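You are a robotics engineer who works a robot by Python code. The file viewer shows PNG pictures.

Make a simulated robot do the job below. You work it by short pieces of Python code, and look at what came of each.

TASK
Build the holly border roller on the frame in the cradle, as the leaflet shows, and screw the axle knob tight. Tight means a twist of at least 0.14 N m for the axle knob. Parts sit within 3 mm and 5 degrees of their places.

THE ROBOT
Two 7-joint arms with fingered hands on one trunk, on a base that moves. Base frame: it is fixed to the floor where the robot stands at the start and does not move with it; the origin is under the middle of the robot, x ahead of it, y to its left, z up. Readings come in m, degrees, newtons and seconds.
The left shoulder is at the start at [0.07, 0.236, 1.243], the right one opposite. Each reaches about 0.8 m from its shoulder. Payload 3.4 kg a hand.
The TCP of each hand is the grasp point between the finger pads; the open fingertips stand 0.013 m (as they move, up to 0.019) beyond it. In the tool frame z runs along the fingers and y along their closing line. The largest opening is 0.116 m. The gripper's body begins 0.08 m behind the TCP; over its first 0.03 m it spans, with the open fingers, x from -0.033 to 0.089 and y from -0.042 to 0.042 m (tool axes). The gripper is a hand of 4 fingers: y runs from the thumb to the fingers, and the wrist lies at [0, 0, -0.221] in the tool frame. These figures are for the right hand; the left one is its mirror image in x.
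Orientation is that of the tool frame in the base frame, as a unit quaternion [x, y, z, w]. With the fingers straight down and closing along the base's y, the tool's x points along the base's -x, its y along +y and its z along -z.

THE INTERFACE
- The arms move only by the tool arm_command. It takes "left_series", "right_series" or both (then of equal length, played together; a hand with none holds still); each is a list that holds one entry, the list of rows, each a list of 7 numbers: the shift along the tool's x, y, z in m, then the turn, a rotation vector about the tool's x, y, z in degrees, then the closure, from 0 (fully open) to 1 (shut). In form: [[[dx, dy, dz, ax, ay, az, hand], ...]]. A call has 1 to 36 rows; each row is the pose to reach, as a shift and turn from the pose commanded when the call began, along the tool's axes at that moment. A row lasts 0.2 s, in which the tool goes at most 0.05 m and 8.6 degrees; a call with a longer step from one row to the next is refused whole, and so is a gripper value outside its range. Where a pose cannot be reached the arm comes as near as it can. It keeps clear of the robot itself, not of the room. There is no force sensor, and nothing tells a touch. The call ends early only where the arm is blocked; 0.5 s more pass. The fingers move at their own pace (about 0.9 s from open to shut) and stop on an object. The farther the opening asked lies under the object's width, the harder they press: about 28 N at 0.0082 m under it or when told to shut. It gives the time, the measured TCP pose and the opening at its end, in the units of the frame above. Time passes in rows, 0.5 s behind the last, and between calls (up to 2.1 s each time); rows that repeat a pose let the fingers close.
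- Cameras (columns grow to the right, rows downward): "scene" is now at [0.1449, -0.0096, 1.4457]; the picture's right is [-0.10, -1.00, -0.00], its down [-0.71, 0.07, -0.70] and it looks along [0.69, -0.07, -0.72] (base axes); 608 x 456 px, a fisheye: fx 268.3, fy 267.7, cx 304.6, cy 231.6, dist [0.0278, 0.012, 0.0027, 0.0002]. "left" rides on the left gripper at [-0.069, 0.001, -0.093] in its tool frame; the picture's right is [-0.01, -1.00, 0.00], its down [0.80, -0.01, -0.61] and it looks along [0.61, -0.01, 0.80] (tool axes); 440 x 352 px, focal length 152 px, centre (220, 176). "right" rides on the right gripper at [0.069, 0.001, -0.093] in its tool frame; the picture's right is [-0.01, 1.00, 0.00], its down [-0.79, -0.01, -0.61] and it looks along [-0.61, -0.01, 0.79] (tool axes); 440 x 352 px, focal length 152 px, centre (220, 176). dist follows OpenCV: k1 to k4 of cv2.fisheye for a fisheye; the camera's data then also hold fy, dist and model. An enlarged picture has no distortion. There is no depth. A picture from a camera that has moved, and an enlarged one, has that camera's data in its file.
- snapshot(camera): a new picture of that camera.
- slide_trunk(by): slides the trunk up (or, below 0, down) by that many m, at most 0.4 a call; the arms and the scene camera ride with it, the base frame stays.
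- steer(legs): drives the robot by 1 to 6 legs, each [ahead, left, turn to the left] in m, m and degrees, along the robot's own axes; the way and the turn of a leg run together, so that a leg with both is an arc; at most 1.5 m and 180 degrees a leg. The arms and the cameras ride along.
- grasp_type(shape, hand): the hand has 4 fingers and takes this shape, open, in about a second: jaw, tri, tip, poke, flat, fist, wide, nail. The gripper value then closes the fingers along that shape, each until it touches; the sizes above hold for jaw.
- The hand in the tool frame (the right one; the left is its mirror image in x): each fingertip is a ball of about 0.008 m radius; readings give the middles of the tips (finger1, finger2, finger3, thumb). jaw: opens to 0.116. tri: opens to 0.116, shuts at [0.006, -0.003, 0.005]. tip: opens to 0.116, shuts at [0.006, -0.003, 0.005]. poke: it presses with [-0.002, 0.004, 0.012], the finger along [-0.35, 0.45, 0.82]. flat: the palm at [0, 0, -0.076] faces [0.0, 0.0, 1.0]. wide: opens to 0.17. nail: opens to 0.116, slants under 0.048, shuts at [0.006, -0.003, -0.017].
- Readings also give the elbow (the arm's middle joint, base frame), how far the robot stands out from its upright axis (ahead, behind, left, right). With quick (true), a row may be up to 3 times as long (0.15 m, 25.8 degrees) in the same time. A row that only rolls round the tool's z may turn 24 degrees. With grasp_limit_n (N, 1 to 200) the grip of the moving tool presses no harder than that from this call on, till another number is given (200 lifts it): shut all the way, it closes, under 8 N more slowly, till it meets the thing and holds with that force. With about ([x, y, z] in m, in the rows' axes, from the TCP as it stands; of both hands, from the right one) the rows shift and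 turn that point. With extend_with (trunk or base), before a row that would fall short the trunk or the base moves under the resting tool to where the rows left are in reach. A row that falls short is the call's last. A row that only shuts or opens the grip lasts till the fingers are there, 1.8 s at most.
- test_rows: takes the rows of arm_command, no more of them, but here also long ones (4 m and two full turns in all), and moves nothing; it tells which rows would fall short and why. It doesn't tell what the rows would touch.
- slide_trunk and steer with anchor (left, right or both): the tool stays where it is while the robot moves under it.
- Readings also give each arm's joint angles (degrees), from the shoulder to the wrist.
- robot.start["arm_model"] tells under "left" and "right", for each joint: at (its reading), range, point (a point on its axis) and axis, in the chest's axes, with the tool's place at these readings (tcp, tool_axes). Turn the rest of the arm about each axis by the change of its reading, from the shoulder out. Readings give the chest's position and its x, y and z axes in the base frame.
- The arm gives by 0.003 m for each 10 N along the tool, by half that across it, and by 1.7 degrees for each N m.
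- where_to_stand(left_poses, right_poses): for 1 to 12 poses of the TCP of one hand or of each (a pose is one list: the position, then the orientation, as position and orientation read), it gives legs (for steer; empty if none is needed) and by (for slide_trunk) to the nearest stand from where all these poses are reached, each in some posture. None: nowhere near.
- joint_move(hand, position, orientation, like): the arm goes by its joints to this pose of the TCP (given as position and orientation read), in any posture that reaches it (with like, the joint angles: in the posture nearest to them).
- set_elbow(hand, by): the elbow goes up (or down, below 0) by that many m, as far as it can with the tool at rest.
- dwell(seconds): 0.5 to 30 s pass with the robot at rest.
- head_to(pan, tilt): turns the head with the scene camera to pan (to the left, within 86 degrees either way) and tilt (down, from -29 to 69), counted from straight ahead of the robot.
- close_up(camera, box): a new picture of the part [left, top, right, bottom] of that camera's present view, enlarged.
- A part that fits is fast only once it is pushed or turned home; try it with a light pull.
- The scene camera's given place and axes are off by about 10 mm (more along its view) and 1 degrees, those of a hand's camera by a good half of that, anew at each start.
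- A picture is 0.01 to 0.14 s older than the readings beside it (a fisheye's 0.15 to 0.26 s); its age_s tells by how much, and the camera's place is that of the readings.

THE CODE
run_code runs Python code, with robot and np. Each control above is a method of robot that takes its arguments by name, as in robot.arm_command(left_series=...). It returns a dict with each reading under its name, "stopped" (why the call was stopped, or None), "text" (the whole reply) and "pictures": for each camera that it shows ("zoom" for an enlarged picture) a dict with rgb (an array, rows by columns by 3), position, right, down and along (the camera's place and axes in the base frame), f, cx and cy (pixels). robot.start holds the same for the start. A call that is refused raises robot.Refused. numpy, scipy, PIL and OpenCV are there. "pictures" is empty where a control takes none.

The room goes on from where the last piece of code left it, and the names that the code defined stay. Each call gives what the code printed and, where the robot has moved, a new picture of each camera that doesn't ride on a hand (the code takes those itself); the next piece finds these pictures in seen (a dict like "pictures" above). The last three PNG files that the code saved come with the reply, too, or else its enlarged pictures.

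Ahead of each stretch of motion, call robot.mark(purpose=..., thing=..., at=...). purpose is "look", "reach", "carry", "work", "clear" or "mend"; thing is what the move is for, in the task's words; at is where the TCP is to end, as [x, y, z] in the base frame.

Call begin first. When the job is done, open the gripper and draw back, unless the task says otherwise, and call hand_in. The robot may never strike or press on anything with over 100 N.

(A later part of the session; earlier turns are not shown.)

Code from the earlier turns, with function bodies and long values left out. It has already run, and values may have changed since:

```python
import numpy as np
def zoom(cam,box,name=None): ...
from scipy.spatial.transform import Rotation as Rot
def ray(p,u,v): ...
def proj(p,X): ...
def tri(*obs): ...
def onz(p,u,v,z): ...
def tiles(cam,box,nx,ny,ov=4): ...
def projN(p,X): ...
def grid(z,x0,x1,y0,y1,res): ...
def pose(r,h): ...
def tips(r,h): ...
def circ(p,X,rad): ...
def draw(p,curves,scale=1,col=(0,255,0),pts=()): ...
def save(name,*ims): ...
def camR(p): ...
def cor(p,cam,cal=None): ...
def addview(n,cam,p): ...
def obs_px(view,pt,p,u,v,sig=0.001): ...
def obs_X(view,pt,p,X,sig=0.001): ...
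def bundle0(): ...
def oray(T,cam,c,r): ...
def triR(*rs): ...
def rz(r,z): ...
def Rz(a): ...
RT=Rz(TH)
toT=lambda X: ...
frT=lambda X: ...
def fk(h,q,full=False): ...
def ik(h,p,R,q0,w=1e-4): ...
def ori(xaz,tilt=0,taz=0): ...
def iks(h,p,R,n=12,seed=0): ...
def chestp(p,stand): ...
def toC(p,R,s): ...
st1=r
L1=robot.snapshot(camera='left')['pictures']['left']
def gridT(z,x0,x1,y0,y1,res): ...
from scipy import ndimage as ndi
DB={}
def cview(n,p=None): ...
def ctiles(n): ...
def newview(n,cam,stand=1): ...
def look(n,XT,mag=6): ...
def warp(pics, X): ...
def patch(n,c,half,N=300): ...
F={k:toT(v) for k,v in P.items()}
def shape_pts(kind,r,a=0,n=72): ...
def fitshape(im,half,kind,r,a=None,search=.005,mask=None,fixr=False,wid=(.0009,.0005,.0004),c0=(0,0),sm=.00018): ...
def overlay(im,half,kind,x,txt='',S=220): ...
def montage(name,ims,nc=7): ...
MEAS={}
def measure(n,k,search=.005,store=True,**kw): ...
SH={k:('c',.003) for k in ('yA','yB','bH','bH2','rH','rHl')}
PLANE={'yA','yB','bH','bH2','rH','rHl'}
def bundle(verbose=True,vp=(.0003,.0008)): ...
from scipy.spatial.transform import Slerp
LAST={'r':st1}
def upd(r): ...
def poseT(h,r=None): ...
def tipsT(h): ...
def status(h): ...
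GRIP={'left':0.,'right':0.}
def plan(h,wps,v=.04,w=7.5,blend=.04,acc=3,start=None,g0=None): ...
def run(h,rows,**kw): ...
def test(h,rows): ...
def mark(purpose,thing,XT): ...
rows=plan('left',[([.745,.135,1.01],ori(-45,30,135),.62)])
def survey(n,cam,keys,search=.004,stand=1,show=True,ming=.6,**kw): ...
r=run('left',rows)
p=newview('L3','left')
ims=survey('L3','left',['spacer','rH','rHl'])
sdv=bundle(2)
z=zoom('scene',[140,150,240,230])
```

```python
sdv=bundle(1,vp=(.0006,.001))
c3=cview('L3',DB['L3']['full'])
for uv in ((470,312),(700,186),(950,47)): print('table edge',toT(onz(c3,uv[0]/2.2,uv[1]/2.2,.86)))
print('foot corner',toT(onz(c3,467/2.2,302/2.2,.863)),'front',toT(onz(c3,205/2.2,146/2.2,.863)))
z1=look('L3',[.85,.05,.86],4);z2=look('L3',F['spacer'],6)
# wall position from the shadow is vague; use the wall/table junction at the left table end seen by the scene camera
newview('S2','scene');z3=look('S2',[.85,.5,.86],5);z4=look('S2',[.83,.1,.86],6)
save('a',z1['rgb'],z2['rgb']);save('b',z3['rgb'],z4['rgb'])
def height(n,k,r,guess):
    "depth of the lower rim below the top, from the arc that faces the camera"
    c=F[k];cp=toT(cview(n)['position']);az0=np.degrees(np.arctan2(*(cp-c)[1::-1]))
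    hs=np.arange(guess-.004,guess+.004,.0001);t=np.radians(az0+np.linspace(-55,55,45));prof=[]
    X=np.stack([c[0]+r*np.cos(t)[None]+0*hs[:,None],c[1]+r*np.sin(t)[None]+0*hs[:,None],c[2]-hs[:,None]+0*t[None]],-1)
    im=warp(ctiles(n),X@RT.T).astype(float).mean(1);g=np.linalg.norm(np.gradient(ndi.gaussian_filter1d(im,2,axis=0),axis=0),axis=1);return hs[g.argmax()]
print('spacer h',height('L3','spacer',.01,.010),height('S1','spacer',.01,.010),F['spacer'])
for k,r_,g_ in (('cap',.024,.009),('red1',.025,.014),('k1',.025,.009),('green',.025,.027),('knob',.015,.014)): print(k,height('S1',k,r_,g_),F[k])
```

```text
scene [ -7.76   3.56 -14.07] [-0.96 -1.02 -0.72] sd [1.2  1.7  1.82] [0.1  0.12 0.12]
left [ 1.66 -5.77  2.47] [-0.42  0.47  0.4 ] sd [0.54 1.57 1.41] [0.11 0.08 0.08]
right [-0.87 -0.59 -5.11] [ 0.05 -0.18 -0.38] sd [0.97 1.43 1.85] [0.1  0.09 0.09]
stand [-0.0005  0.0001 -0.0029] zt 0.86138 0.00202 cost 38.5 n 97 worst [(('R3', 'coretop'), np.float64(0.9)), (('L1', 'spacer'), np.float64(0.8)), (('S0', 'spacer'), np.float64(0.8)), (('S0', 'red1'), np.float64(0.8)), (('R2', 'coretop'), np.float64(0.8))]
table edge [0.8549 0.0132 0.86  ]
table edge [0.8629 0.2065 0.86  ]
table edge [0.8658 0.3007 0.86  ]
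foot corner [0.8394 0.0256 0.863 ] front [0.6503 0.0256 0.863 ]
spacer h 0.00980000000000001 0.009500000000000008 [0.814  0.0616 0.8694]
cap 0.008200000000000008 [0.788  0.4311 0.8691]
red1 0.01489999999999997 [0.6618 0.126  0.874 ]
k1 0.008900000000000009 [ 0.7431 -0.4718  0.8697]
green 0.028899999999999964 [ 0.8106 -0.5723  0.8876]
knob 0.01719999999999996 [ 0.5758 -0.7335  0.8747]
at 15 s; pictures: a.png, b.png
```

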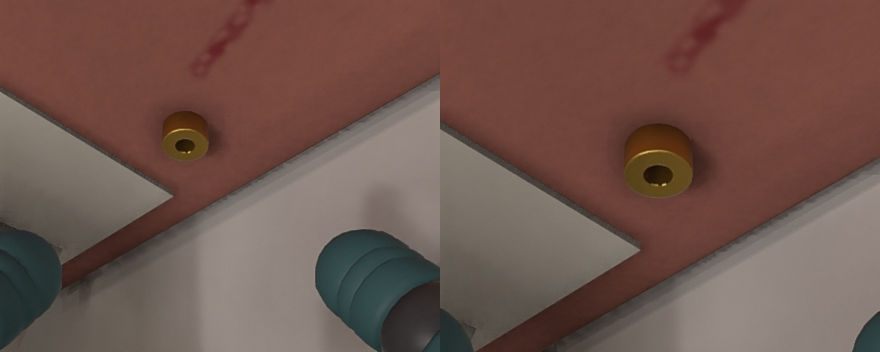

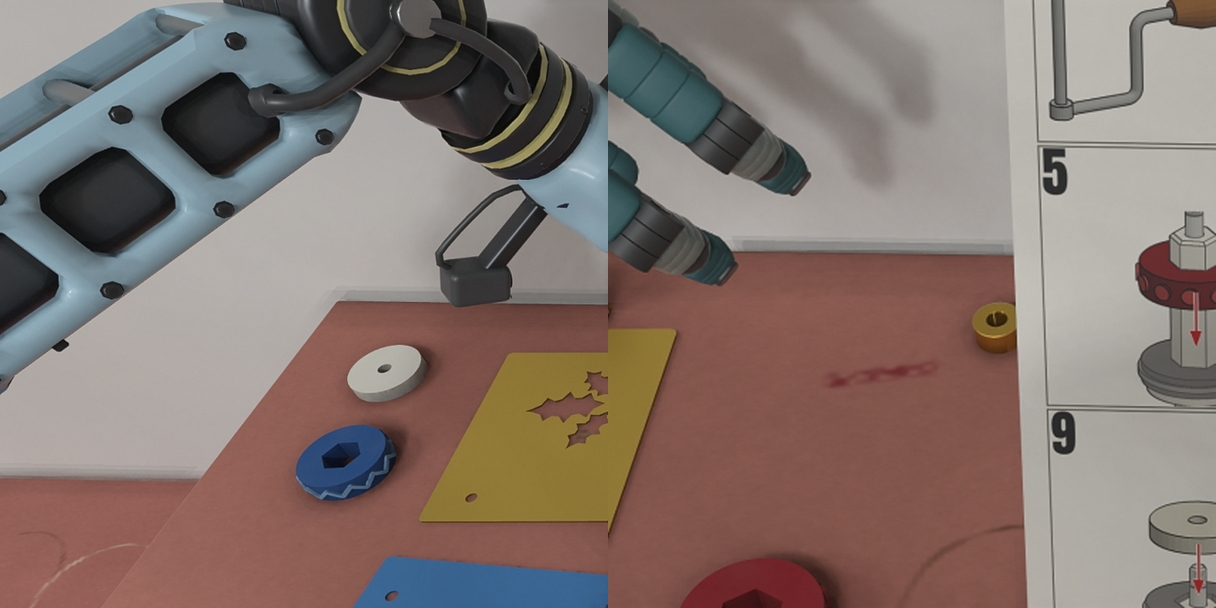

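```python
pL,RL=poseT('left')
def toolray(view,h,u,v,r=None):
    p,R=poseT(h,r);o,d=ray(cview(view,DB[view]['full']),u,v);return R.T@(toT(o)-p),R.T@toT(d)
o,d=toolray('L3','left',207/2.2,430/2.2);print('cam',o,'PIP',[o+d*(x-o[0])/d[0] for x in(-.028,-.031)])
o,d=toolray('L3','left',338/2.2,373/2.2);print('DIP',o+d*(-.019-o[0])/d[0])
o,d=toolray('L3','left',380/2.2,345/2.2);print('tip',o+d*(-.019-o[0])/d[0])
o,d=toolray('L1','left',177/2.2,440/2.2,st1);print('PIP open',o+d*(-.030-o[0])/d[0])
zc=cor(z,'scene')
for nm,uv,x in (('PIP1',(447,433),-.019),('PIP2',(505,367),.019),('tip1',(488,452),-.019),('MCP1',(345,372),-.019)):
    o,d=ray(zc,*uv);o=RL.T@(toT(o)-pL);d=RL.T@toT(d);print(nm,[o+d*(y-o[1])/d[1] for y in (.03,.055,.065)])
for nm,uv in (('camlow',(140,447)),('camfront',(196,436)),('camback',(110,398)),('fin1',(335,146)),('fin2',(403,200))):
    o,d=ray(zc,*uv);o=RL.T@(toT(o)-pL);d=RL.T@toT(d);print(nm,[o+d*(y-o[1])/d[1] for y in (0,.015)])
c2=cview('L2',DB['L2']['full']);
print('leaflet top corner',tri((cview('L3',DB['L3']['full']),404/2.2,679/2.2),(cview('L1',L1),812/2.2,33/2.2)))
print(toT(tri((cview('L3',DB['L3']['full']),404/2.2,679/2.2),(cview('L1',L1),812/2.2,33/2.2))[0]))
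print('strut',toT(onz(cview('L1',L1),682/2.2,68/2.2,.863)),toT(onz(cview('L1',L1),644/2.2,180/2.2,.863)))
```

```text
cam [-0.0718  0.0006 -0.0861] PIP [array([-0.028 ,  0.0499, -0.042 ]), array([-0.031 ,  0.0466, -0.045 ])]
DIP [-0.019   0.0387 -0.0114]
tip [-0.019   0.0308  0.0034]
PIP open [-0.03    0.0488 -0.0474]
PIP1 [array([-0.0202,  0.03  , -0.0208]), array([-0.0162,  0.055 , -0.0427]), array([-0.0146,  0.065 , -0.0515])]
PIP2 [array([ 0.0186,  0.03  , -0.0192]), array([ 0.0205,  0.055 , -0.0413]), array([ 0.0212,  0.065 , -0.0501])]
tip1 [array([-0.0181,  0.03  ,  0.0047]), array([-0.0142,  0.055 , -0.0187]), array([-0.0126,  0.065 , -0.028 ])]
MCP1 [array([-0.0202,  0.03  , -0.0807]), array([-0.0162,  0.055 , -0.0994]), array([-0.0146,  0.065 , -0.1068])]
camlow [array([-0.0924,  0.    , -0.1081]), array([-0.0879,  0.015 , -0.1178])]
camfront [array([-0.0786,  0.    , -0.0927]), array([-0.0746,  0.015 , -0.1028])]
camback [array([-0.0797,  0.    , -0.1301]), array([-0.0756,  0.015 , -0.1391])]
fin1 [array([ 0.0487,  0.    , -0.126 ]), array([ 0.0489,  0.015 , -0.1352])]
fin2 [array([ 0.0486,  0.    , -0.0892]), array([ 0.0488,  0.015 , -0.0995])]
leaflet top corner (array([0.7473, 0.2864, 1.1245]), [0.0005, 0.0005])
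[0.7999 0.0249 1.1245]
strut [ 0.8296 -0.0592  0.863 ] [ 0.7514 -0.0598  0.863 ]
at 15 s; pictures: none, as the robot has not moved
```

```python
def hand_spheres(h,w):
    s=-1 if h=='left' else 1;S=[];yt=w/2+.008
    pip=(.047 if w>.03 else .045,-.043)
    for x in (-.019,.019):
        for sy in (-1,1):
            ch=[(.03,-.08,.0125),(pip[0],pip[1],.0125),((yt*2+pip[0])/3+.002,-.011,.0092),(yt,.005,.008)]
            for a,b in zip(ch[:-1],ch[1:]):
                for t in np.linspace(0,1,5): S.append([x,sy*(a[0]+t*(b[0]-a[0])),a[1]+t*(b[1]-a[1]),a[2]+t*(b[2]-a[2])])
    for x in (-.02,0,.02):
        for y in (-.03,0,.03):
            for z_ in (-.09,-.105,-.12): S.append([x,y,z_,.014])
    for z_ in (-.135,-.16,-.19,-.221): S.append([0,0,z_,.04 if z_>-.2 else .05])
    for y in (-.01,.01):
        for x,z_ in ((.079,-.107),(.073,-.1),(.076,-.118)): S.append([s*x,y,z_,.013])
    S.append([s*.05,0,-.115,.012])
    for z_ in (-.097,-.11,-.122): S.append([-s*.04,0,z_,.011])
    return np.array(S)
def slabd(X,y0,y1,x0=.647):
    a=np.array([x0,.863]);b=np.array([x0+.153,1.1245]);u=(b-a)/np.linalg.norm(b-a);q=X[:,[0,2]]-a;t=np.clip(q@u,0,np.linalg.norm(b-a));d=np.linalg.norm(q-t[:,None]*u,axis=1)-.002
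    dy=np.maximum(0,np.maximum(y0-X[:,1],X[:,1]-y1));return np.hypot(np.maximum(d,0),dy)
def clear(h,p,R,w):
    S=hand_spheres(h,w);X=np.array(p)+S[:,:3]@R.T;r=S[:,3]
    return dict(wall=(.861-X[:,0]-r).min(),leaf=(slabd(X,-.394,.026)-r).min(),leaf2=(slabd(X,-1.02,-.713,.652)-r).min(),table=(X[:,2]-r-.86)[S[:,2]<-.02].min())
res=[]
for taz in range(90,181,5):
    for tilt in (10,15,20,25,30,35,40):
        R=ori(taz+180,tilt,taz);p=np.array([.814,.0616,.8683])-R@[-.019,0,.005];c=clear('left',p,R,.03);res.append((min(c.values()),taz,tilt,{k:round(v,4) for k,v in c.items()}))
for x in sorted(res,key=lambda x:-x[0])[:8]: print(x)
print('camera up')
res=[]
for taz in range(90,181,5):
    for tilt in (20,25,30,35,40,45,50,55,60):
        R=ori(taz,tilt,taz);p=np.array([.814,.0616,.8683])-R@[.019,0,.005];c=clear('left',p,R,.03);res.append((min(c.values()),taz,tilt,{k:round(v,4) for k,v in c.items()}))
for x in sorted(res,key=lambda x:-x[0])[:5]: print(x)
```

```text
(np.float64(0.006338644657712063), 170, 40, {'wall': np.float64(0.0063), 'leaf': np.float64(0.011), 'leaf2': np.float64(0.7244), 'table': np.float64(0.022)})
(np.float64(0.004929361718275856), 165, 40, {'wall': np.float64(0.0049), 'leaf': np.float64(0.0175), 'leaf2': np.float64(0.7249), 'table': np.float64(0.022)})
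(np.float64(0.004351215117419878), 170, 35, {'wall': np.float64(0.0044), 'leaf': np.float64(0.0093), 'leaf2': np.float64(0.7241), 'table': np.float64(0.0237)})
(np.float64(0.003885901420438813), 175, 40, {'wall': np.float64(0.008), 'leaf': np.float64(0.0039), 'leaf2': np.float64(0.7242), 'table': np.float64(0.022)})
(np.float64(0.0037793769085773324), 160, 40, {'wall': np.float64(0.0038), 'leaf': np.float64(0.0236), 'leaf2': np.float64(0.7259), 'table': np.float64(0.022)})
(np.float64(0.0029800375836656137), 165, 35, {'wall': np.float64(0.003), 'leaf': np.float64(0.0161), 'leaf2': np.float64(0.7241), 'table': np.float64(0.0237)})
(np.float64(0.0028974423073984193), 155, 40, {'wall': np.float64(0.0029), 'leaf': np.float64(0.0269), 'leaf2': np.float64(0.7271), 'table': np.float64(0.022)})
(np.float64(0.0025970876994677664), 170, 30, {'wall': np.float64(0.0026), 'leaf': np.float64(0.0075), 'leaf2': np.float64(0.7238), 'table': np.float64(0.0252)})
camera up
(np.float64(0.013449999999999962), 165, 60, {'wall': np.float64(0.0147), 'leaf': np.float64(0.0173), 'leaf2': np.float64(0.7285), 'table': np.float64(0.0134)})
(np.float64(0.013279376908577396), 160, 60, {'wall': np.float64(0.0133), 'leaf': np.float64(0.0251), 'leaf2': np.float64(0.7313), 'table': np.float64(0.0134)})
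(np.float64(0.012059932026267546), 155, 60, {'wall': np.float64(0.0121), 'leaf': np.float64(0.0331), 'leaf2': np.float64(0.7344), 'table': np.float64(0.0134)})
(np.float64(0.011993934820193737), 165, 55, {'wall': np.float64(0.012), 'leaf': np.float64(0.0166), 'leaf2': np.float64(0.7276), 'table': np.float64(0.0158)})
(np.float64(0.011045517328095673), 150, 60, {'wall': np.float64(0.011), 'leaf': np.float64(0.0397), 'leaf2': np.float64(0.7377), 'table': np.float64(0.0134)})
at 15 s; pictures: none, as the robot has not moved
```

```python
def rows_poses(h,rows,start=None):
    p0,R0_=start or poseT(h);return [(p0+R0_@np.array(r[:3]),R0_@Rot.from_rotvec(np.radians(r[3:6])).as_matrix(),r[6]) for r in rows]
def check(h,rows,start=None):
    o={}
    for p,R,g in rows_poses(h,rows,start):
        for k,v in clear(h,p,R,.116*(1-g)).items(): o[k]=round(float(min(o.get(k,9),v)),4)
    print('clearance',o)
Rsp=ori(160,45,160);PIN_L=np.array([.019,0,.005])
gs=np.array([.814,.0616,.8683])-Rsp@PIN_L
print(clear('left',gs,Rsp,.032))
hov=gs+[-.004,.002,.045]
Rmid=ori(-45-80,36,148)
rows=plan('left',[([.752,.135,.99],Rmid,.66),([.775,.105,.955],Rsp,.72),(hov,Rsp,.72)],w=8,v=.025)
check('left',rows);test('left',rows)
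for nm,(p,R) in {'grasp':(gs,Rsp),'ax':(np.array([.543,.062,1.01])-ori(100,45,100)@PIN_L,ori(100,45,100)),'seat':(np.array([.543,.062,.895])-ori(100,45,100)@PIN_L,ori(100,45,100))}.items():
    STAND=[*toT(LAST['r']['chest position']),5.8];q,e=ik('left',*toC(p,R,STAND),np.array([75,50,-75,90,-90,60,-110.]));print(nm,q.round(0),e)
```

```text
{'wall': np.float64(0.005541921633414278), 'leaf': np.float64(0.022222367976742652), 'leaf2': np.float64(0.7252461776836516), 'table': np.float64(0.0200774169979695)}
clearance {'wall': 0.0095, 'leaf': 0.0146, 'leaf2': 0.7247, 'table': 0.0651}
26 rows: every row is in reach
left fingertips at the last pose, as now bent (base frame): [[0.771, 0.355, 0.94], [0.743, 0.356, 0.914], [0.743, 0.296, 0.913], [0.77, 0.295, 0.94]]
grasp [  63.   27.  -74.   70. -130.   42.  -67.] 1.59045693932205e-07
ax [  69.   70.  -69.  122.  -67.   59. -132.] 7.122330853644401e-08
seat [  57.   68.  -77.  117.  -74.   47. -143.] 9.462824048061609e-08
at 15 s; pictures: scene
```

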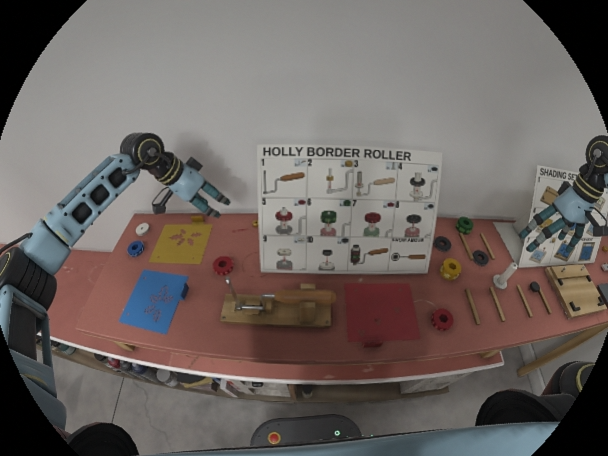

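```python
Rsp=ori(162,48,162);gs=np.array([.814,.0616,.8683])-Rsp@PIN_L
print(clear('left',gs,Rsp,.032))
hov=gs+[-.006,.002,.04]
rows=plan('left',[([.752,.135,.99],ori(-125,38,149),.66),([.772,.105,.955],Rsp,.72),(hov,Rsp,.72)],w=8,v=.025)
check('left',rows)
mark('reach','spacer',hov)
r=run('left',rows);print(np.array(r['left_fingertips']))
p=newview('L4','left');save('a',draw(p,[],2.2))
SH['sphole']=('c',.0043);F['sphole']=F['spacer'].copy()
ims=survey('L4','left',['spacer','sphole','red1','yA','scrL','axtop'],search=.005);montage('b',ims,4)
for k in ('spacer','sphole'): print(k,MEAS[('L4',k)]['X']-F[k],MEAS[('L4',k)]['r'])
```

```text
{'wall': np.float64(0.007401113244656761), 'leaf': np.float64(0.020031203618411896), 'leaf2': np.float64(0.7253314475090507), 'table': np.float64(0.018862179403483337)}
clearance {'wall': 0.0133, 'leaf': 0.0136, 'leaf2': 0.7249, 'table': 0.0589}
left t 20.2 T [0.8139 0.0595 0.9258] xaz 162.1 z [ 0.7071 -0.2251 -0.6704] w 0.033 q [76.9, 34.2, -91.9, 81.8, -130.0, 38.2, -47.9] chest z 1.192
[[-0.0191  0.0235  0.0051]
 [ 0.0198  0.0253  0.0043]
 [ 0.0189 -0.0254  0.0051]
 [-0.0184 -0.0244  0.0045]]
dropped L4 spacer
dropped L4 sphole
Traceback (most recent call last):
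  File "code30", line 12, in <module>
    for k in ('spacer','sphole'): print(k,MEAS[('L4',k)]['X']-F[k],MEAS[('L4',k)]['r'])
                                          ~~~~^^^^^^^^^^
KeyError: ('L4', 'spacer')
at 20 s; pictures: scene, a.png, b.png
```

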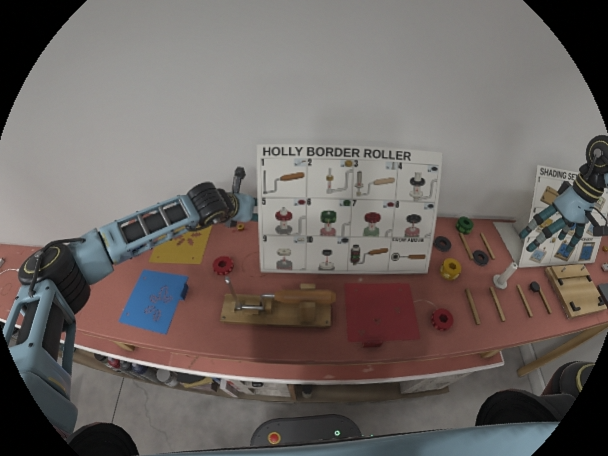

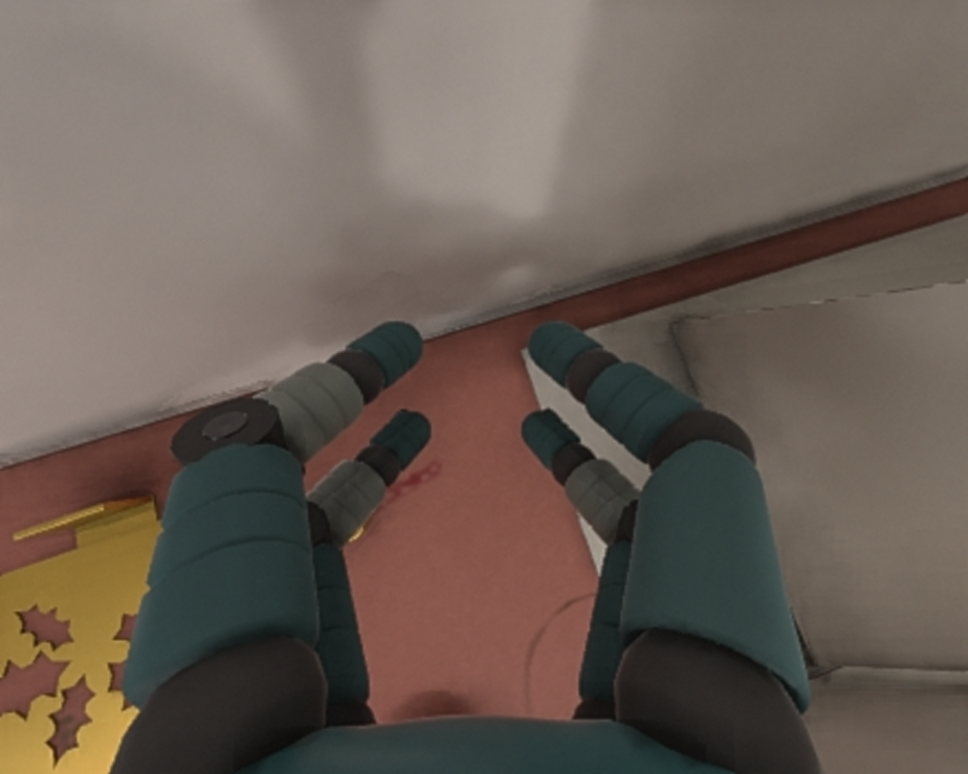

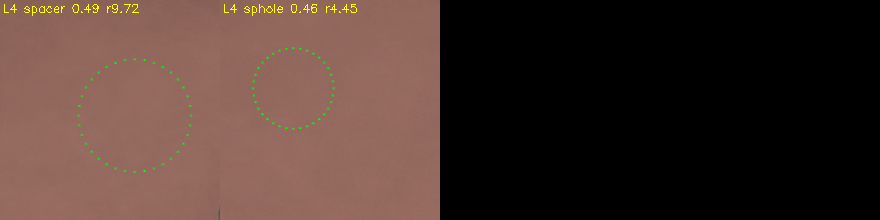

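```python
newview('S3','scene')
z1=zoom('scene',[200,180,290,270]);z2=zoom('left',[125,205,205,270]);DB['S3']['tiles'].append(z1);DB['L4']['tiles'].append(z2)
z3=zoom('scene',[110,190,360,350]);z4=zoom('scene',[400,190,580,350])
save('a',z1['rgb'],z2['rgb']);save('b',z3['rgb'],z4['rgb'])
print(LAST['r']['text'])
```

```text
t: 20.2
left_position: [0.7491, 0.3238, 0.9258]
left_orientation: [-0.011, 0.914, 0.006, 0.406]
left_grip_width: 0.033
left_shape: tip
left_fingertips: [[-0.0191, 0.0235, 0.0051], [0.0198, 0.0253, 0.0043], [0.0189, -0.0254, 0.0051], [-0.0184, -0.0244, 0.0045]]
left_joint angles: [76.9, 34.2, -91.9, 81.8, -130.0, 38.2, -47.9]
left_elbow: [0.2978, 0.4179, 1.1377]
right_position: [0.7425, -0.3847, 1.0699]
right_orientation: [-0.149, 0.989, 0.0, -0.001]
right_grip_width: 0.1161
right_shape: jaw
right_fingertips: [[0.0192, 0.0655, 0.0051], [-0.0182, 0.066, 0.0051], [-0.0197, -0.066, 0.0047], [0.0183, -0.0663, 0.0048]]
right_joint angles: [61.5, 95.0, -46.2, 92.6, -86.9, 105.1, 96.7]
right_elbow: [0.4612, -0.4781, 1.2103]
left joints allow a turn about the tool's z of: [180.0, -270.0]
trunk travel left (down, up): [-0.698, 0.242]
robot x, y, heading: [0.176, -0.0509, 25.0]
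stands out: [0.715, 0.263, 0.431, 0.625]
chest position: [0.1785, -0.0461, 1.192]
chest axes: [[0.9062, 0.4228, -0.0026], [-0.4228, 0.9062, 0.0012], [0.0028, 0.0, 1.0]]
head pan, tilt: [-5.5, 45.7]
at 20 s; pictures: a.png, b.png
```

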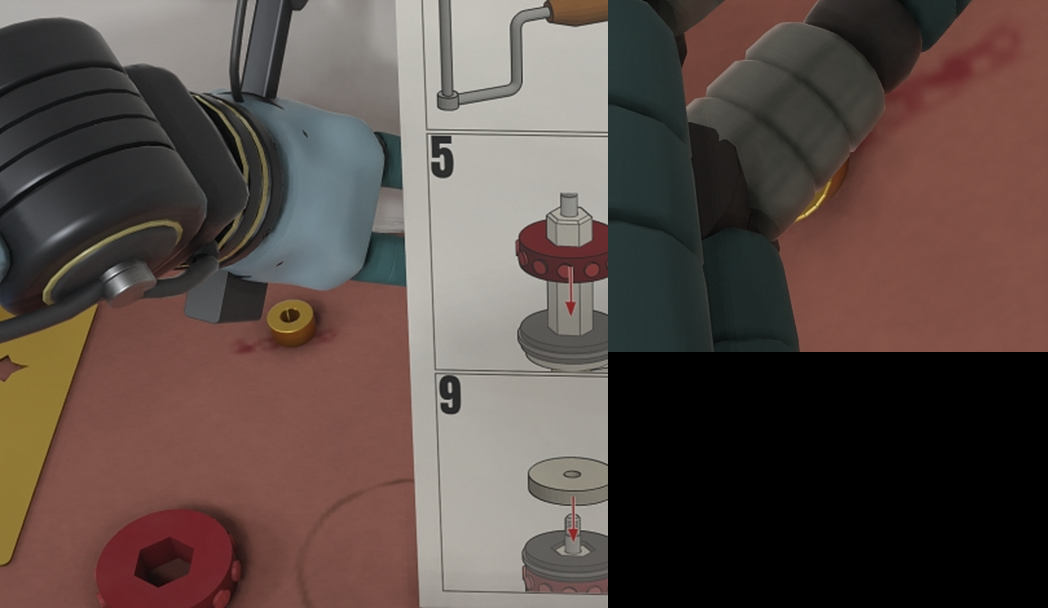

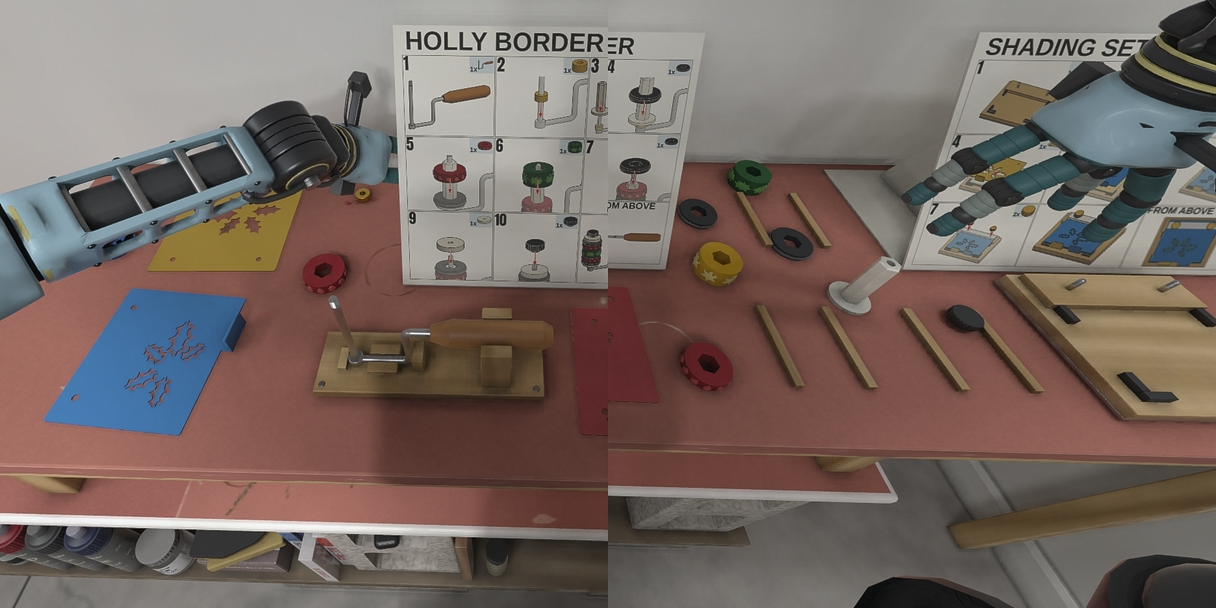

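```python
for key in list(MEAS):
    if key[1]=='spacer': MEAS[(key[0],'spacer_old')]=MEAS.pop(key)
F['spacer_old']=F['spacer'].copy()
F['spacer']=toT(onz(cview('S3',z1),290,316,.8694));print(F['spacer'])
ims=survey('S3','scene',['red1','yA','yB','bH','bH2','scrL','scrR','rH','rHl','red2','k1','k2','green','knob','coretop'])
sdv=bundle(1,vp=(.0006,.001))
m=measure('S3','spacer',search=.005,store=False);ims.append(m['im']);F['spacer']=m['X'];print(F['spacer'],m['r']);montage('a',ims,8)
print('L4 edge',toT(onz(cview('L4',z2),207,220,.8694))-F['spacer'])
```

```text
[0.7995 0.1075 0.8694]
dropped S3 green
dropped S3 knob
dropped S3 coretop
scene [ -8.09   4.4  -14.19] [-0.94 -0.87 -0.56] sd [1.15 1.62 1.79] [0.1  0.1  0.09]
left [ 1.6  -5.92  2.58] [-0.43  0.48  0.4 ] sd [0.53 1.55 1.39] [0.11 0.08 0.08]
right [-0.64 -0.71 -4.96] [ 0.03 -0.19 -0.37] sd [0.97 1.42 1.83] [0.1  0.09 0.08]
stand [-0.0003 -0.0002 -0.0018] zt 0.86141 0.002 cost 51.4 n 109 worst [(('S3', 'k2'), np.float64(2.8)), (('R3', 'coretop'), np.float64(0.8)), (('S0', 'spacer_old'), np.float64(0.8)), (('S3', 'red2'), np.float64(0.8)), (('L1', 'spacer_old'), np.float64(0.8))]
[0.7986 0.1038 0.8694] 0.01010964863810002
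L4 edge [-0.0242  0.0279  0.    ]
at 20 s; pictures: a.png
```

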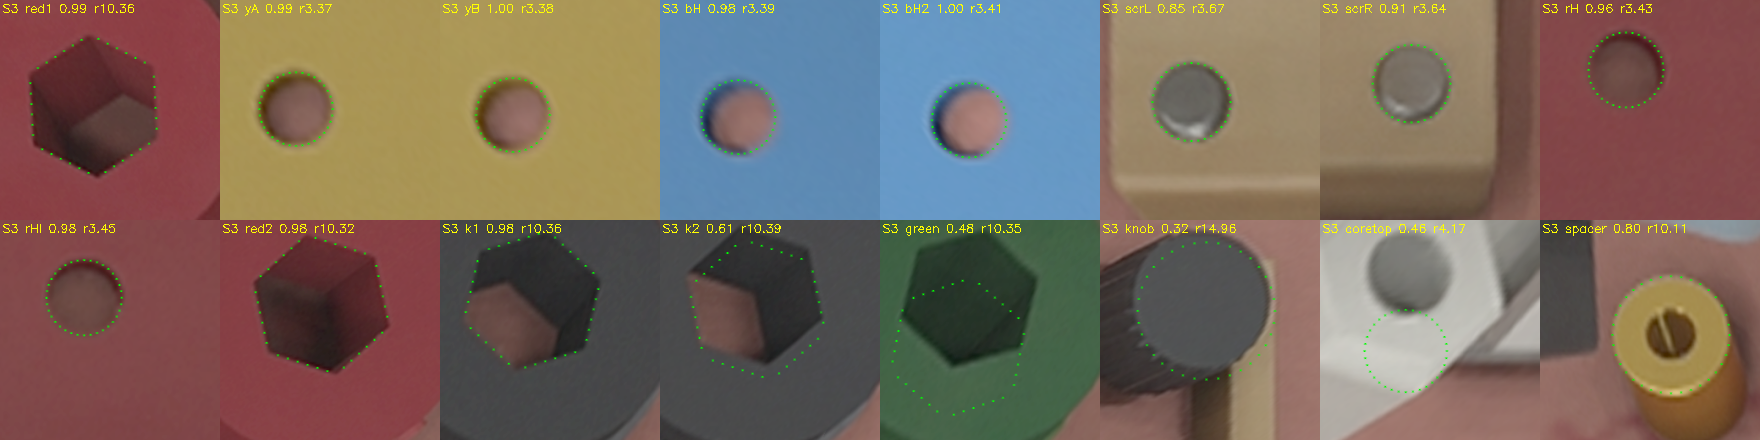

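```python
MEAS.pop(('S3','k2'),None)
print(z1['age_s'],z2['age_s'])
r=robot.snapshot(camera='left');print(r['text'],r.get('t'))
z1b=zoom('scene',[200,180,290,270]);z2b=zoom('left',[110,180,230,280]);print(z1b['age_s'],z2b['age_s'])
q=proj(cview('L4',z2b),frT(F['spacer']))
save('a',z1b['rgb'],draw(z2b,[],1.5,pts=[q]))
```

```text
0.247 0.045
taken None
0.247 0.045
at 20 s; pictures: a.png
```

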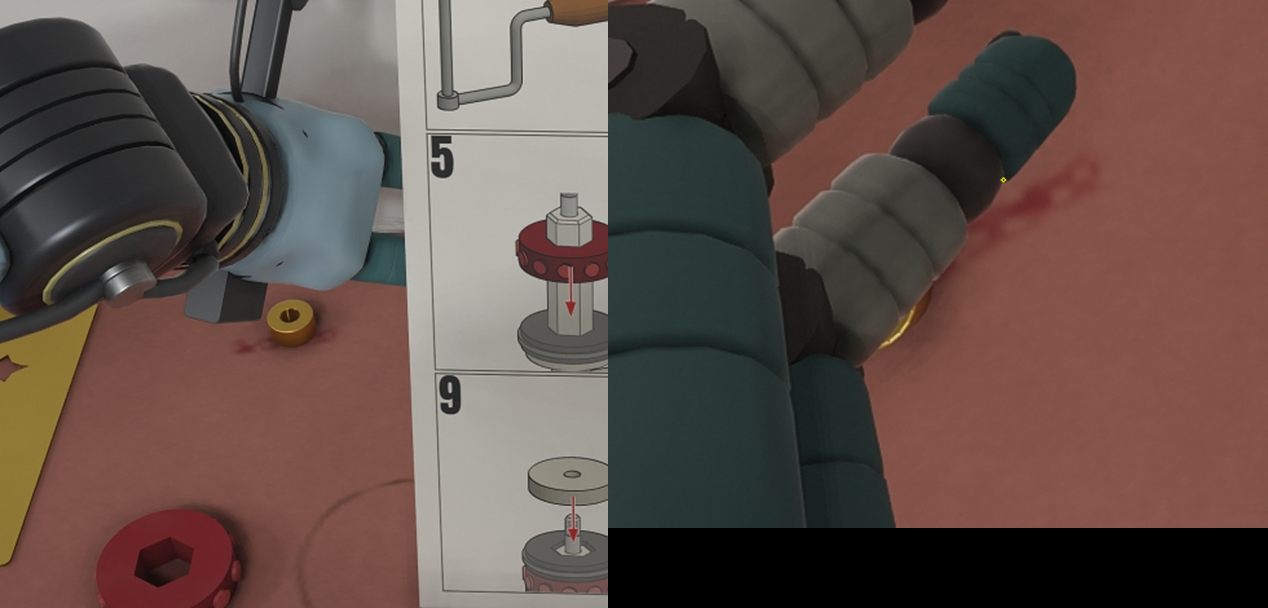

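```python
r=upd(robot.dwell(seconds=1.0));status('left')
newview('S4','scene');p=newview('L5','left')
z1=zoom('scene',[180,180,280,280]);DB['S4']['tiles'].append(z1)
save('a',z1['rgb'],draw(p,[],1.7))
```

```text
left t 21.3 T [0.8141 0.0596 0.9258] xaz 162.1 z [ 0.7071 -0.2251 -0.6704] w 0.033 q [76.9, 34.1, -91.9, 81.7, -130.1, 38.2, -47.9] chest z 1.192
at 21 s; pictures: scene, a.png
```

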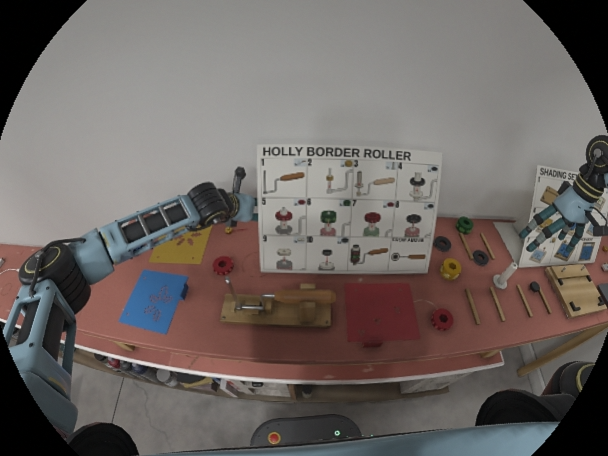

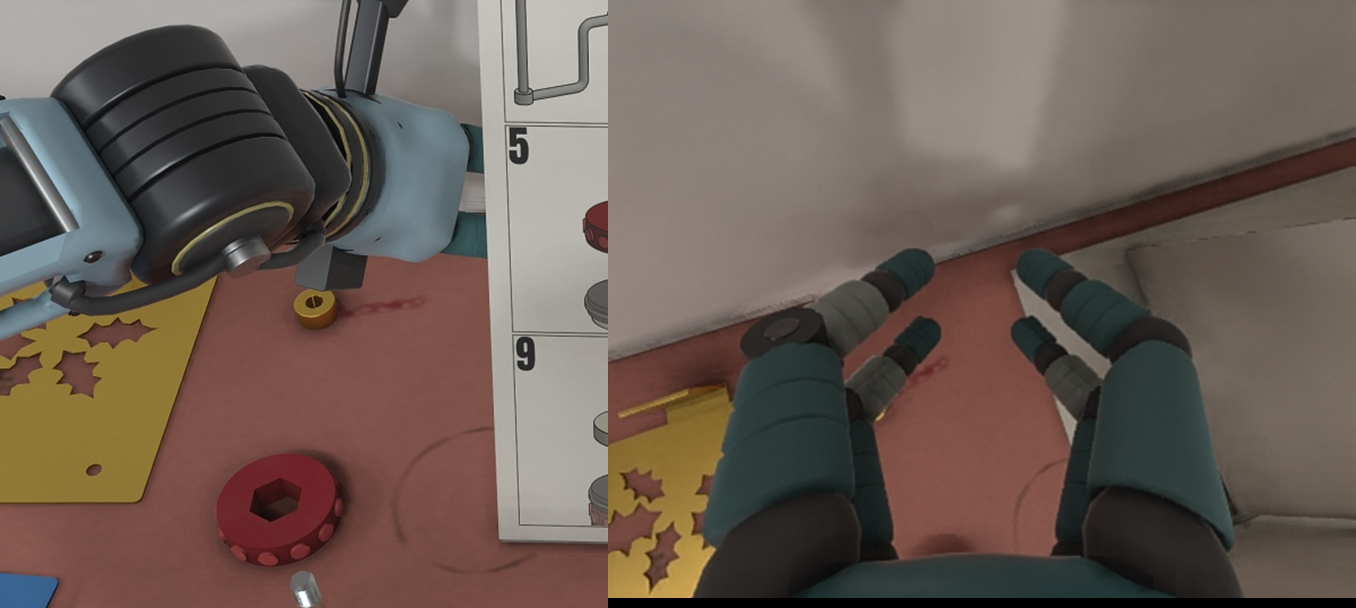

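```python
F['spacer']=toT(onz(cview('S4',z1),314,303,.8694))
ims=survey('S4','scene',['red1','yA','yB','bH','bH2','scrL','scrR','rH','rHl','red2'],search=.005)
sdv=bundle(1,vp=(.0006,.001))
m=measure('S4','spacer',search=.006,store=False);F['spacer']=m['X'];print(F['spacer'],m['r'],m['good'])
Rsp=ori(140,45,140);gs=np.r_[F['spacer'][:2],.8683]-Rsp@PIN_L
hov=gs+[0,0,.022]
rows=plan('left',[(hov+[.003,-.008,.012],Rsp,.72),(hov,Rsp,.72)],v=.022,w=6);check('left',rows)
mark('mend','spacer',hov)
r=run('left',rows);print(np.array(r['left_fingertips']))
p=newview('L6','left');save('a',draw(p,[],2.2))
F['sphole']=F['spacer'].copy()
ims=survey('L6','left',['spacer','sphole','red1','yA','yB'],search=.005);montage('b',ims,4)
for k in ('spacer','sphole'):
    if ('L6',k) in MEAS: print(k,MEAS[('L6',k)]['X']-F[k],MEAS[('L6',k)]['r'])
```

```text
scene [ -8.23   4.66 -14.32] [-0.95 -0.81 -0.52] sd [1.13 1.57 1.78] [0.09 0.1  0.08]
left [ 1.61 -6.03  2.61] [-0.44  0.48  0.41] sd [0.53 1.55 1.38] [0.11 0.08 0.08]
right [-0.55 -0.73 -4.97] [ 0.03 -0.2  -0.37] sd [0.97 1.41 1.82] [0.09 0.09 0.08]
stand [-0.0002 -0.0003 -0.0014] zt 0.86139 0.00199 cost 51.0 n 118 worst [(('R3', 'coretop'), np.float64(0.8)), (('S0', 'spacer_old'), np.float64(0.8)), (('L3', 'spacer_old'), np.float64(0.7)), (('L1', 'spacer_old'), np.float64(0.7)), (('R2', 'coretop'), np.float64(0.7))]
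[0.7859 0.1373 0.8694] 0.010121332606988649 0.75
clearance {'wall': 0.0162, 'leaf': 0.0145, 'leaf2': 0.7259, 'table': 0.0421}
left t 23.3 T [0.7954 0.1306 0.9073] xaz 139.9 z [ 0.5428 -0.4603 -0.7025] w 0.033 q [72.9, 42.7, -86.5, 71.3, -78.9, 35.9, -118.9] chest z 1.192
[[-0.0191  0.0235  0.0051]
 [ 0.0198  0.0253  0.0043]
 [ 0.0189 -0.0254  0.0051]
 [-0.0184 -0.0244  0.0045]]
dropped L6 red1
dropped L6 yA
spacer [-0.0012  0.0001  0.    ] 0.009925000246536564
sphole [-0.0012  0.      0.    ] 0.004109901907986952
at 23 s; pictures: scene, a.png, b.png
```

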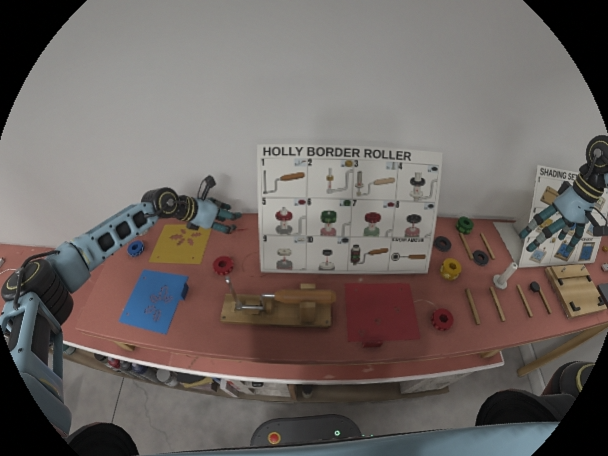

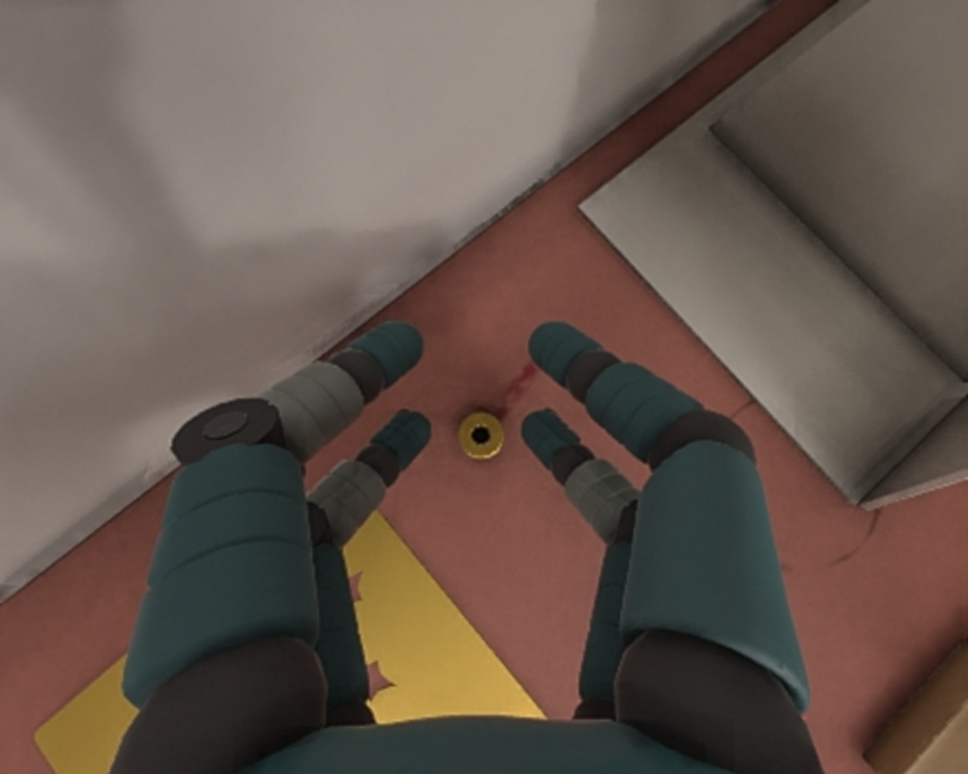

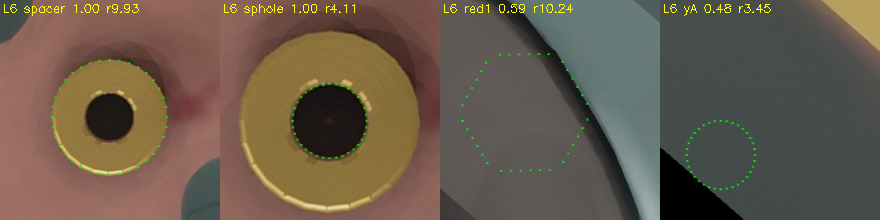

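```python
zt=zoom('left',[165,140,270,224]);ct=cview('L6',zt);pL,RL=poseT('left')
print('cam in tool',RL.T@(toT(ct['position'])-pL),'cam T',toT(ct['position']))
nom=np.array([[-.019,.0245,.005],[.019,.0245,.005],[.019,-.0245,.005],[-.019,-.0245,.005]])
save('a',draw(ct,[circ(ct,frT(pL+RL@t),.008) for t in nom],3,pts=[proj(ct,frT(pL+RL@PIN_L))]))
X=MEAS[('L6','spacer')]['X'];print('spacer',X,'pinch',pL+RL@PIN_L)
```

```text
cam in tool [-0.0715 -0.0014 -0.0858] cam T [0.7864 0.1366 1.0184]
spacer [0.7846 0.1374 0.8694] pinch [0.7879 0.1369 0.8903]
at 23 s; pictures: a.png
```

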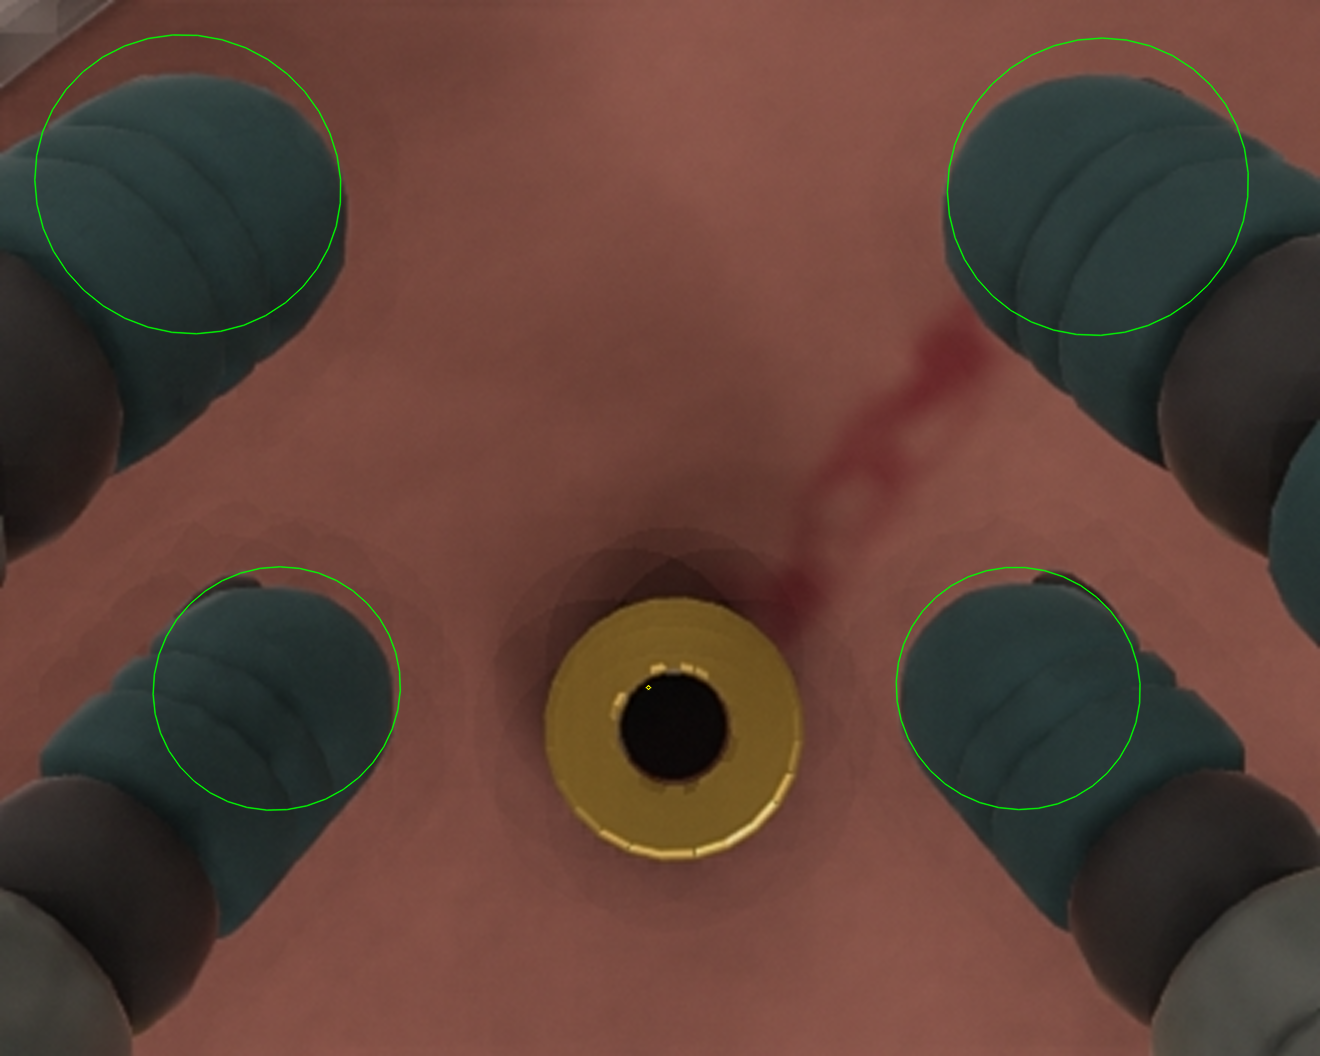

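```python
tgt=pL+np.array([-.0029,.0002,.8685-.8903])
rows=plan('left',[(tgt+[0,0,.012],RL,.72),(tgt,RL,.72)],v=.007,acc=2)
mark('reach','spacer',tgt)
r=run('left',rows);print(np.array(r['left_fingertips']),'pinch',poseT('left')[0]+poseT('left')[1]@PIN_L)
newview('L7','left');zt=zoom('left',[165,140,270,224]);DB['L7']['tiles'].append(zt)
newview('S5','scene');zs=look('S5',F['spacer'],6)
m=measure('L7','spacer',store=False);print(m['X'],m['r'])
save('a',draw(zt,[],1.7),zs['rgb'])
```

```text
left t 24.8 T [0.7922 0.132  0.8855] xaz 139.9 z [ 0.5438 -0.4557 -0.7047] w 0.033 q [70.6, 42.2, -86.6, 70.4, -78.9, 34.0, -120.2] chest z 1.192
[[-0.0191  0.0235  0.0051]
 [ 0.0198  0.0253  0.0043]
 [ 0.0189 -0.0254  0.0051]
 [-0.0184 -0.0244  0.0045]] pinch [0.7847 0.1383 0.8685]
[0.7842 0.1376 0.8694] 0.010064433796743426
at 25 s; pictures: scene, a.png
```

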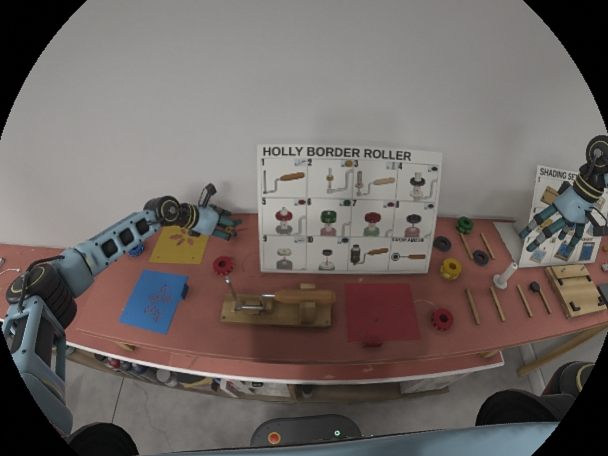

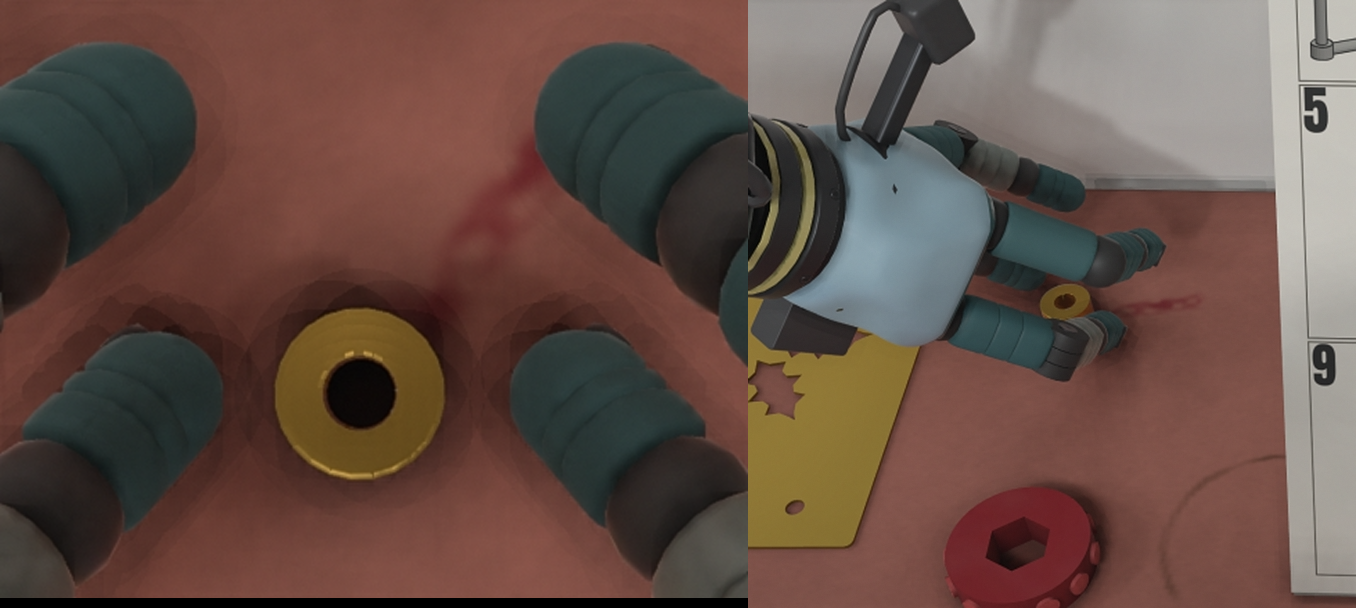

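```python
pL,RL=poseT('left')
dn=RL.T@np.array([0,0,-.0008])
rows=[[*map(float,dn),0,0,0,.76],[*map(float,dn),0,0,0,1.0],[*map(float,dn),0,0,0,1.0]]
mark('reach','spacer',pL)
r=run('left',rows,grasp_limit_n=12);print(np.array(r['left_fingertips']))
z0=zoom('left',[165,140,270,224])
save('a',draw(z0,[],1.7))
```

```text
left t 30.6 T [0.7913 0.1317 0.8863] xaz 140.0 z [ 0.5417 -0.4566 -0.7058] w 0.0047 q [70.5, 42.1, -86.4, 70.1, -78.7, 34.0, -120.6] chest z 1.192
[[-0.0189  0.0056  0.0037]
 [ 0.0192  0.0151  0.003 ]
 [ 0.0186 -0.0142  0.0023]
 [-0.0192 -0.0051  0.0039]]
at 31 s; pictures: scene, a.png
```

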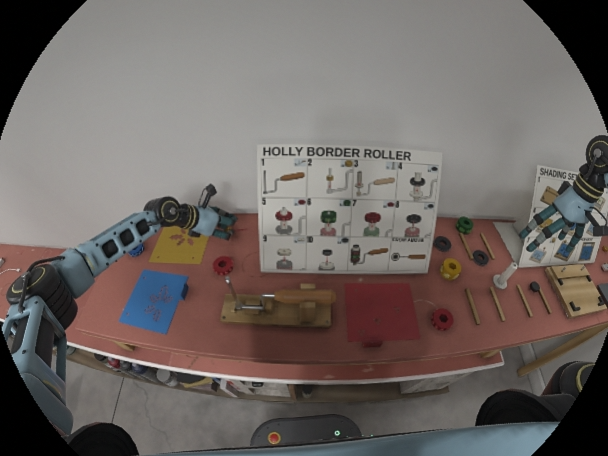

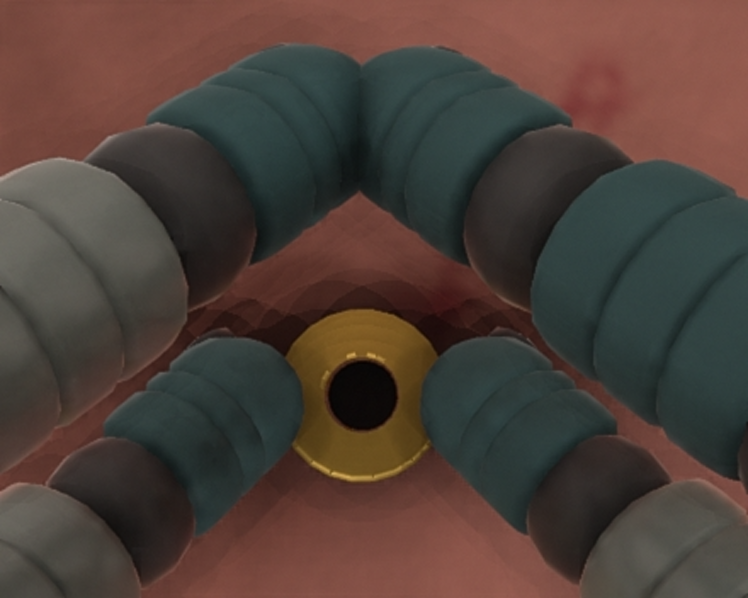

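```python
newview('S6','scene');zs=look('S6',F['spacer'],6)
ims=survey('S6','scene',['red1','bH','bH2','scrL','scrR','rH','rHl'],search=.005);bundle(0,vp=(.0006,.001))
cs=cview('S6',zs);tp=tipsT('left');print(tp)
o=draw(cs,[circ(cs,frT(t),.008) for t in tp],4);o2=draw(cs,[],4)
u,v=(proj(cs,frT(F['spacer']))*4).astype(int)
save('a',o[v-420:v+330,u-300:u+450],o2[v-420:v+330,u-300:u+450])
```

```text
code22:35: RuntimeWarning: invalid value encountered in sqrt
  s=least_squares(res,x0,x_scale=.001,loss='soft_l1',f_scale=2,diff_step=None);x=s.x;sd=np.sqrt(np.diag(np.linalg.inv(s.jac.T@s.jac)))
[[0.8071 0.1257 0.8971]
 [0.7922 0.1506 0.8706]
 [0.7733 0.1282 0.8715]
 [0.8005 0.1173 0.8972]]
at 31 s; pictures: a.png
```

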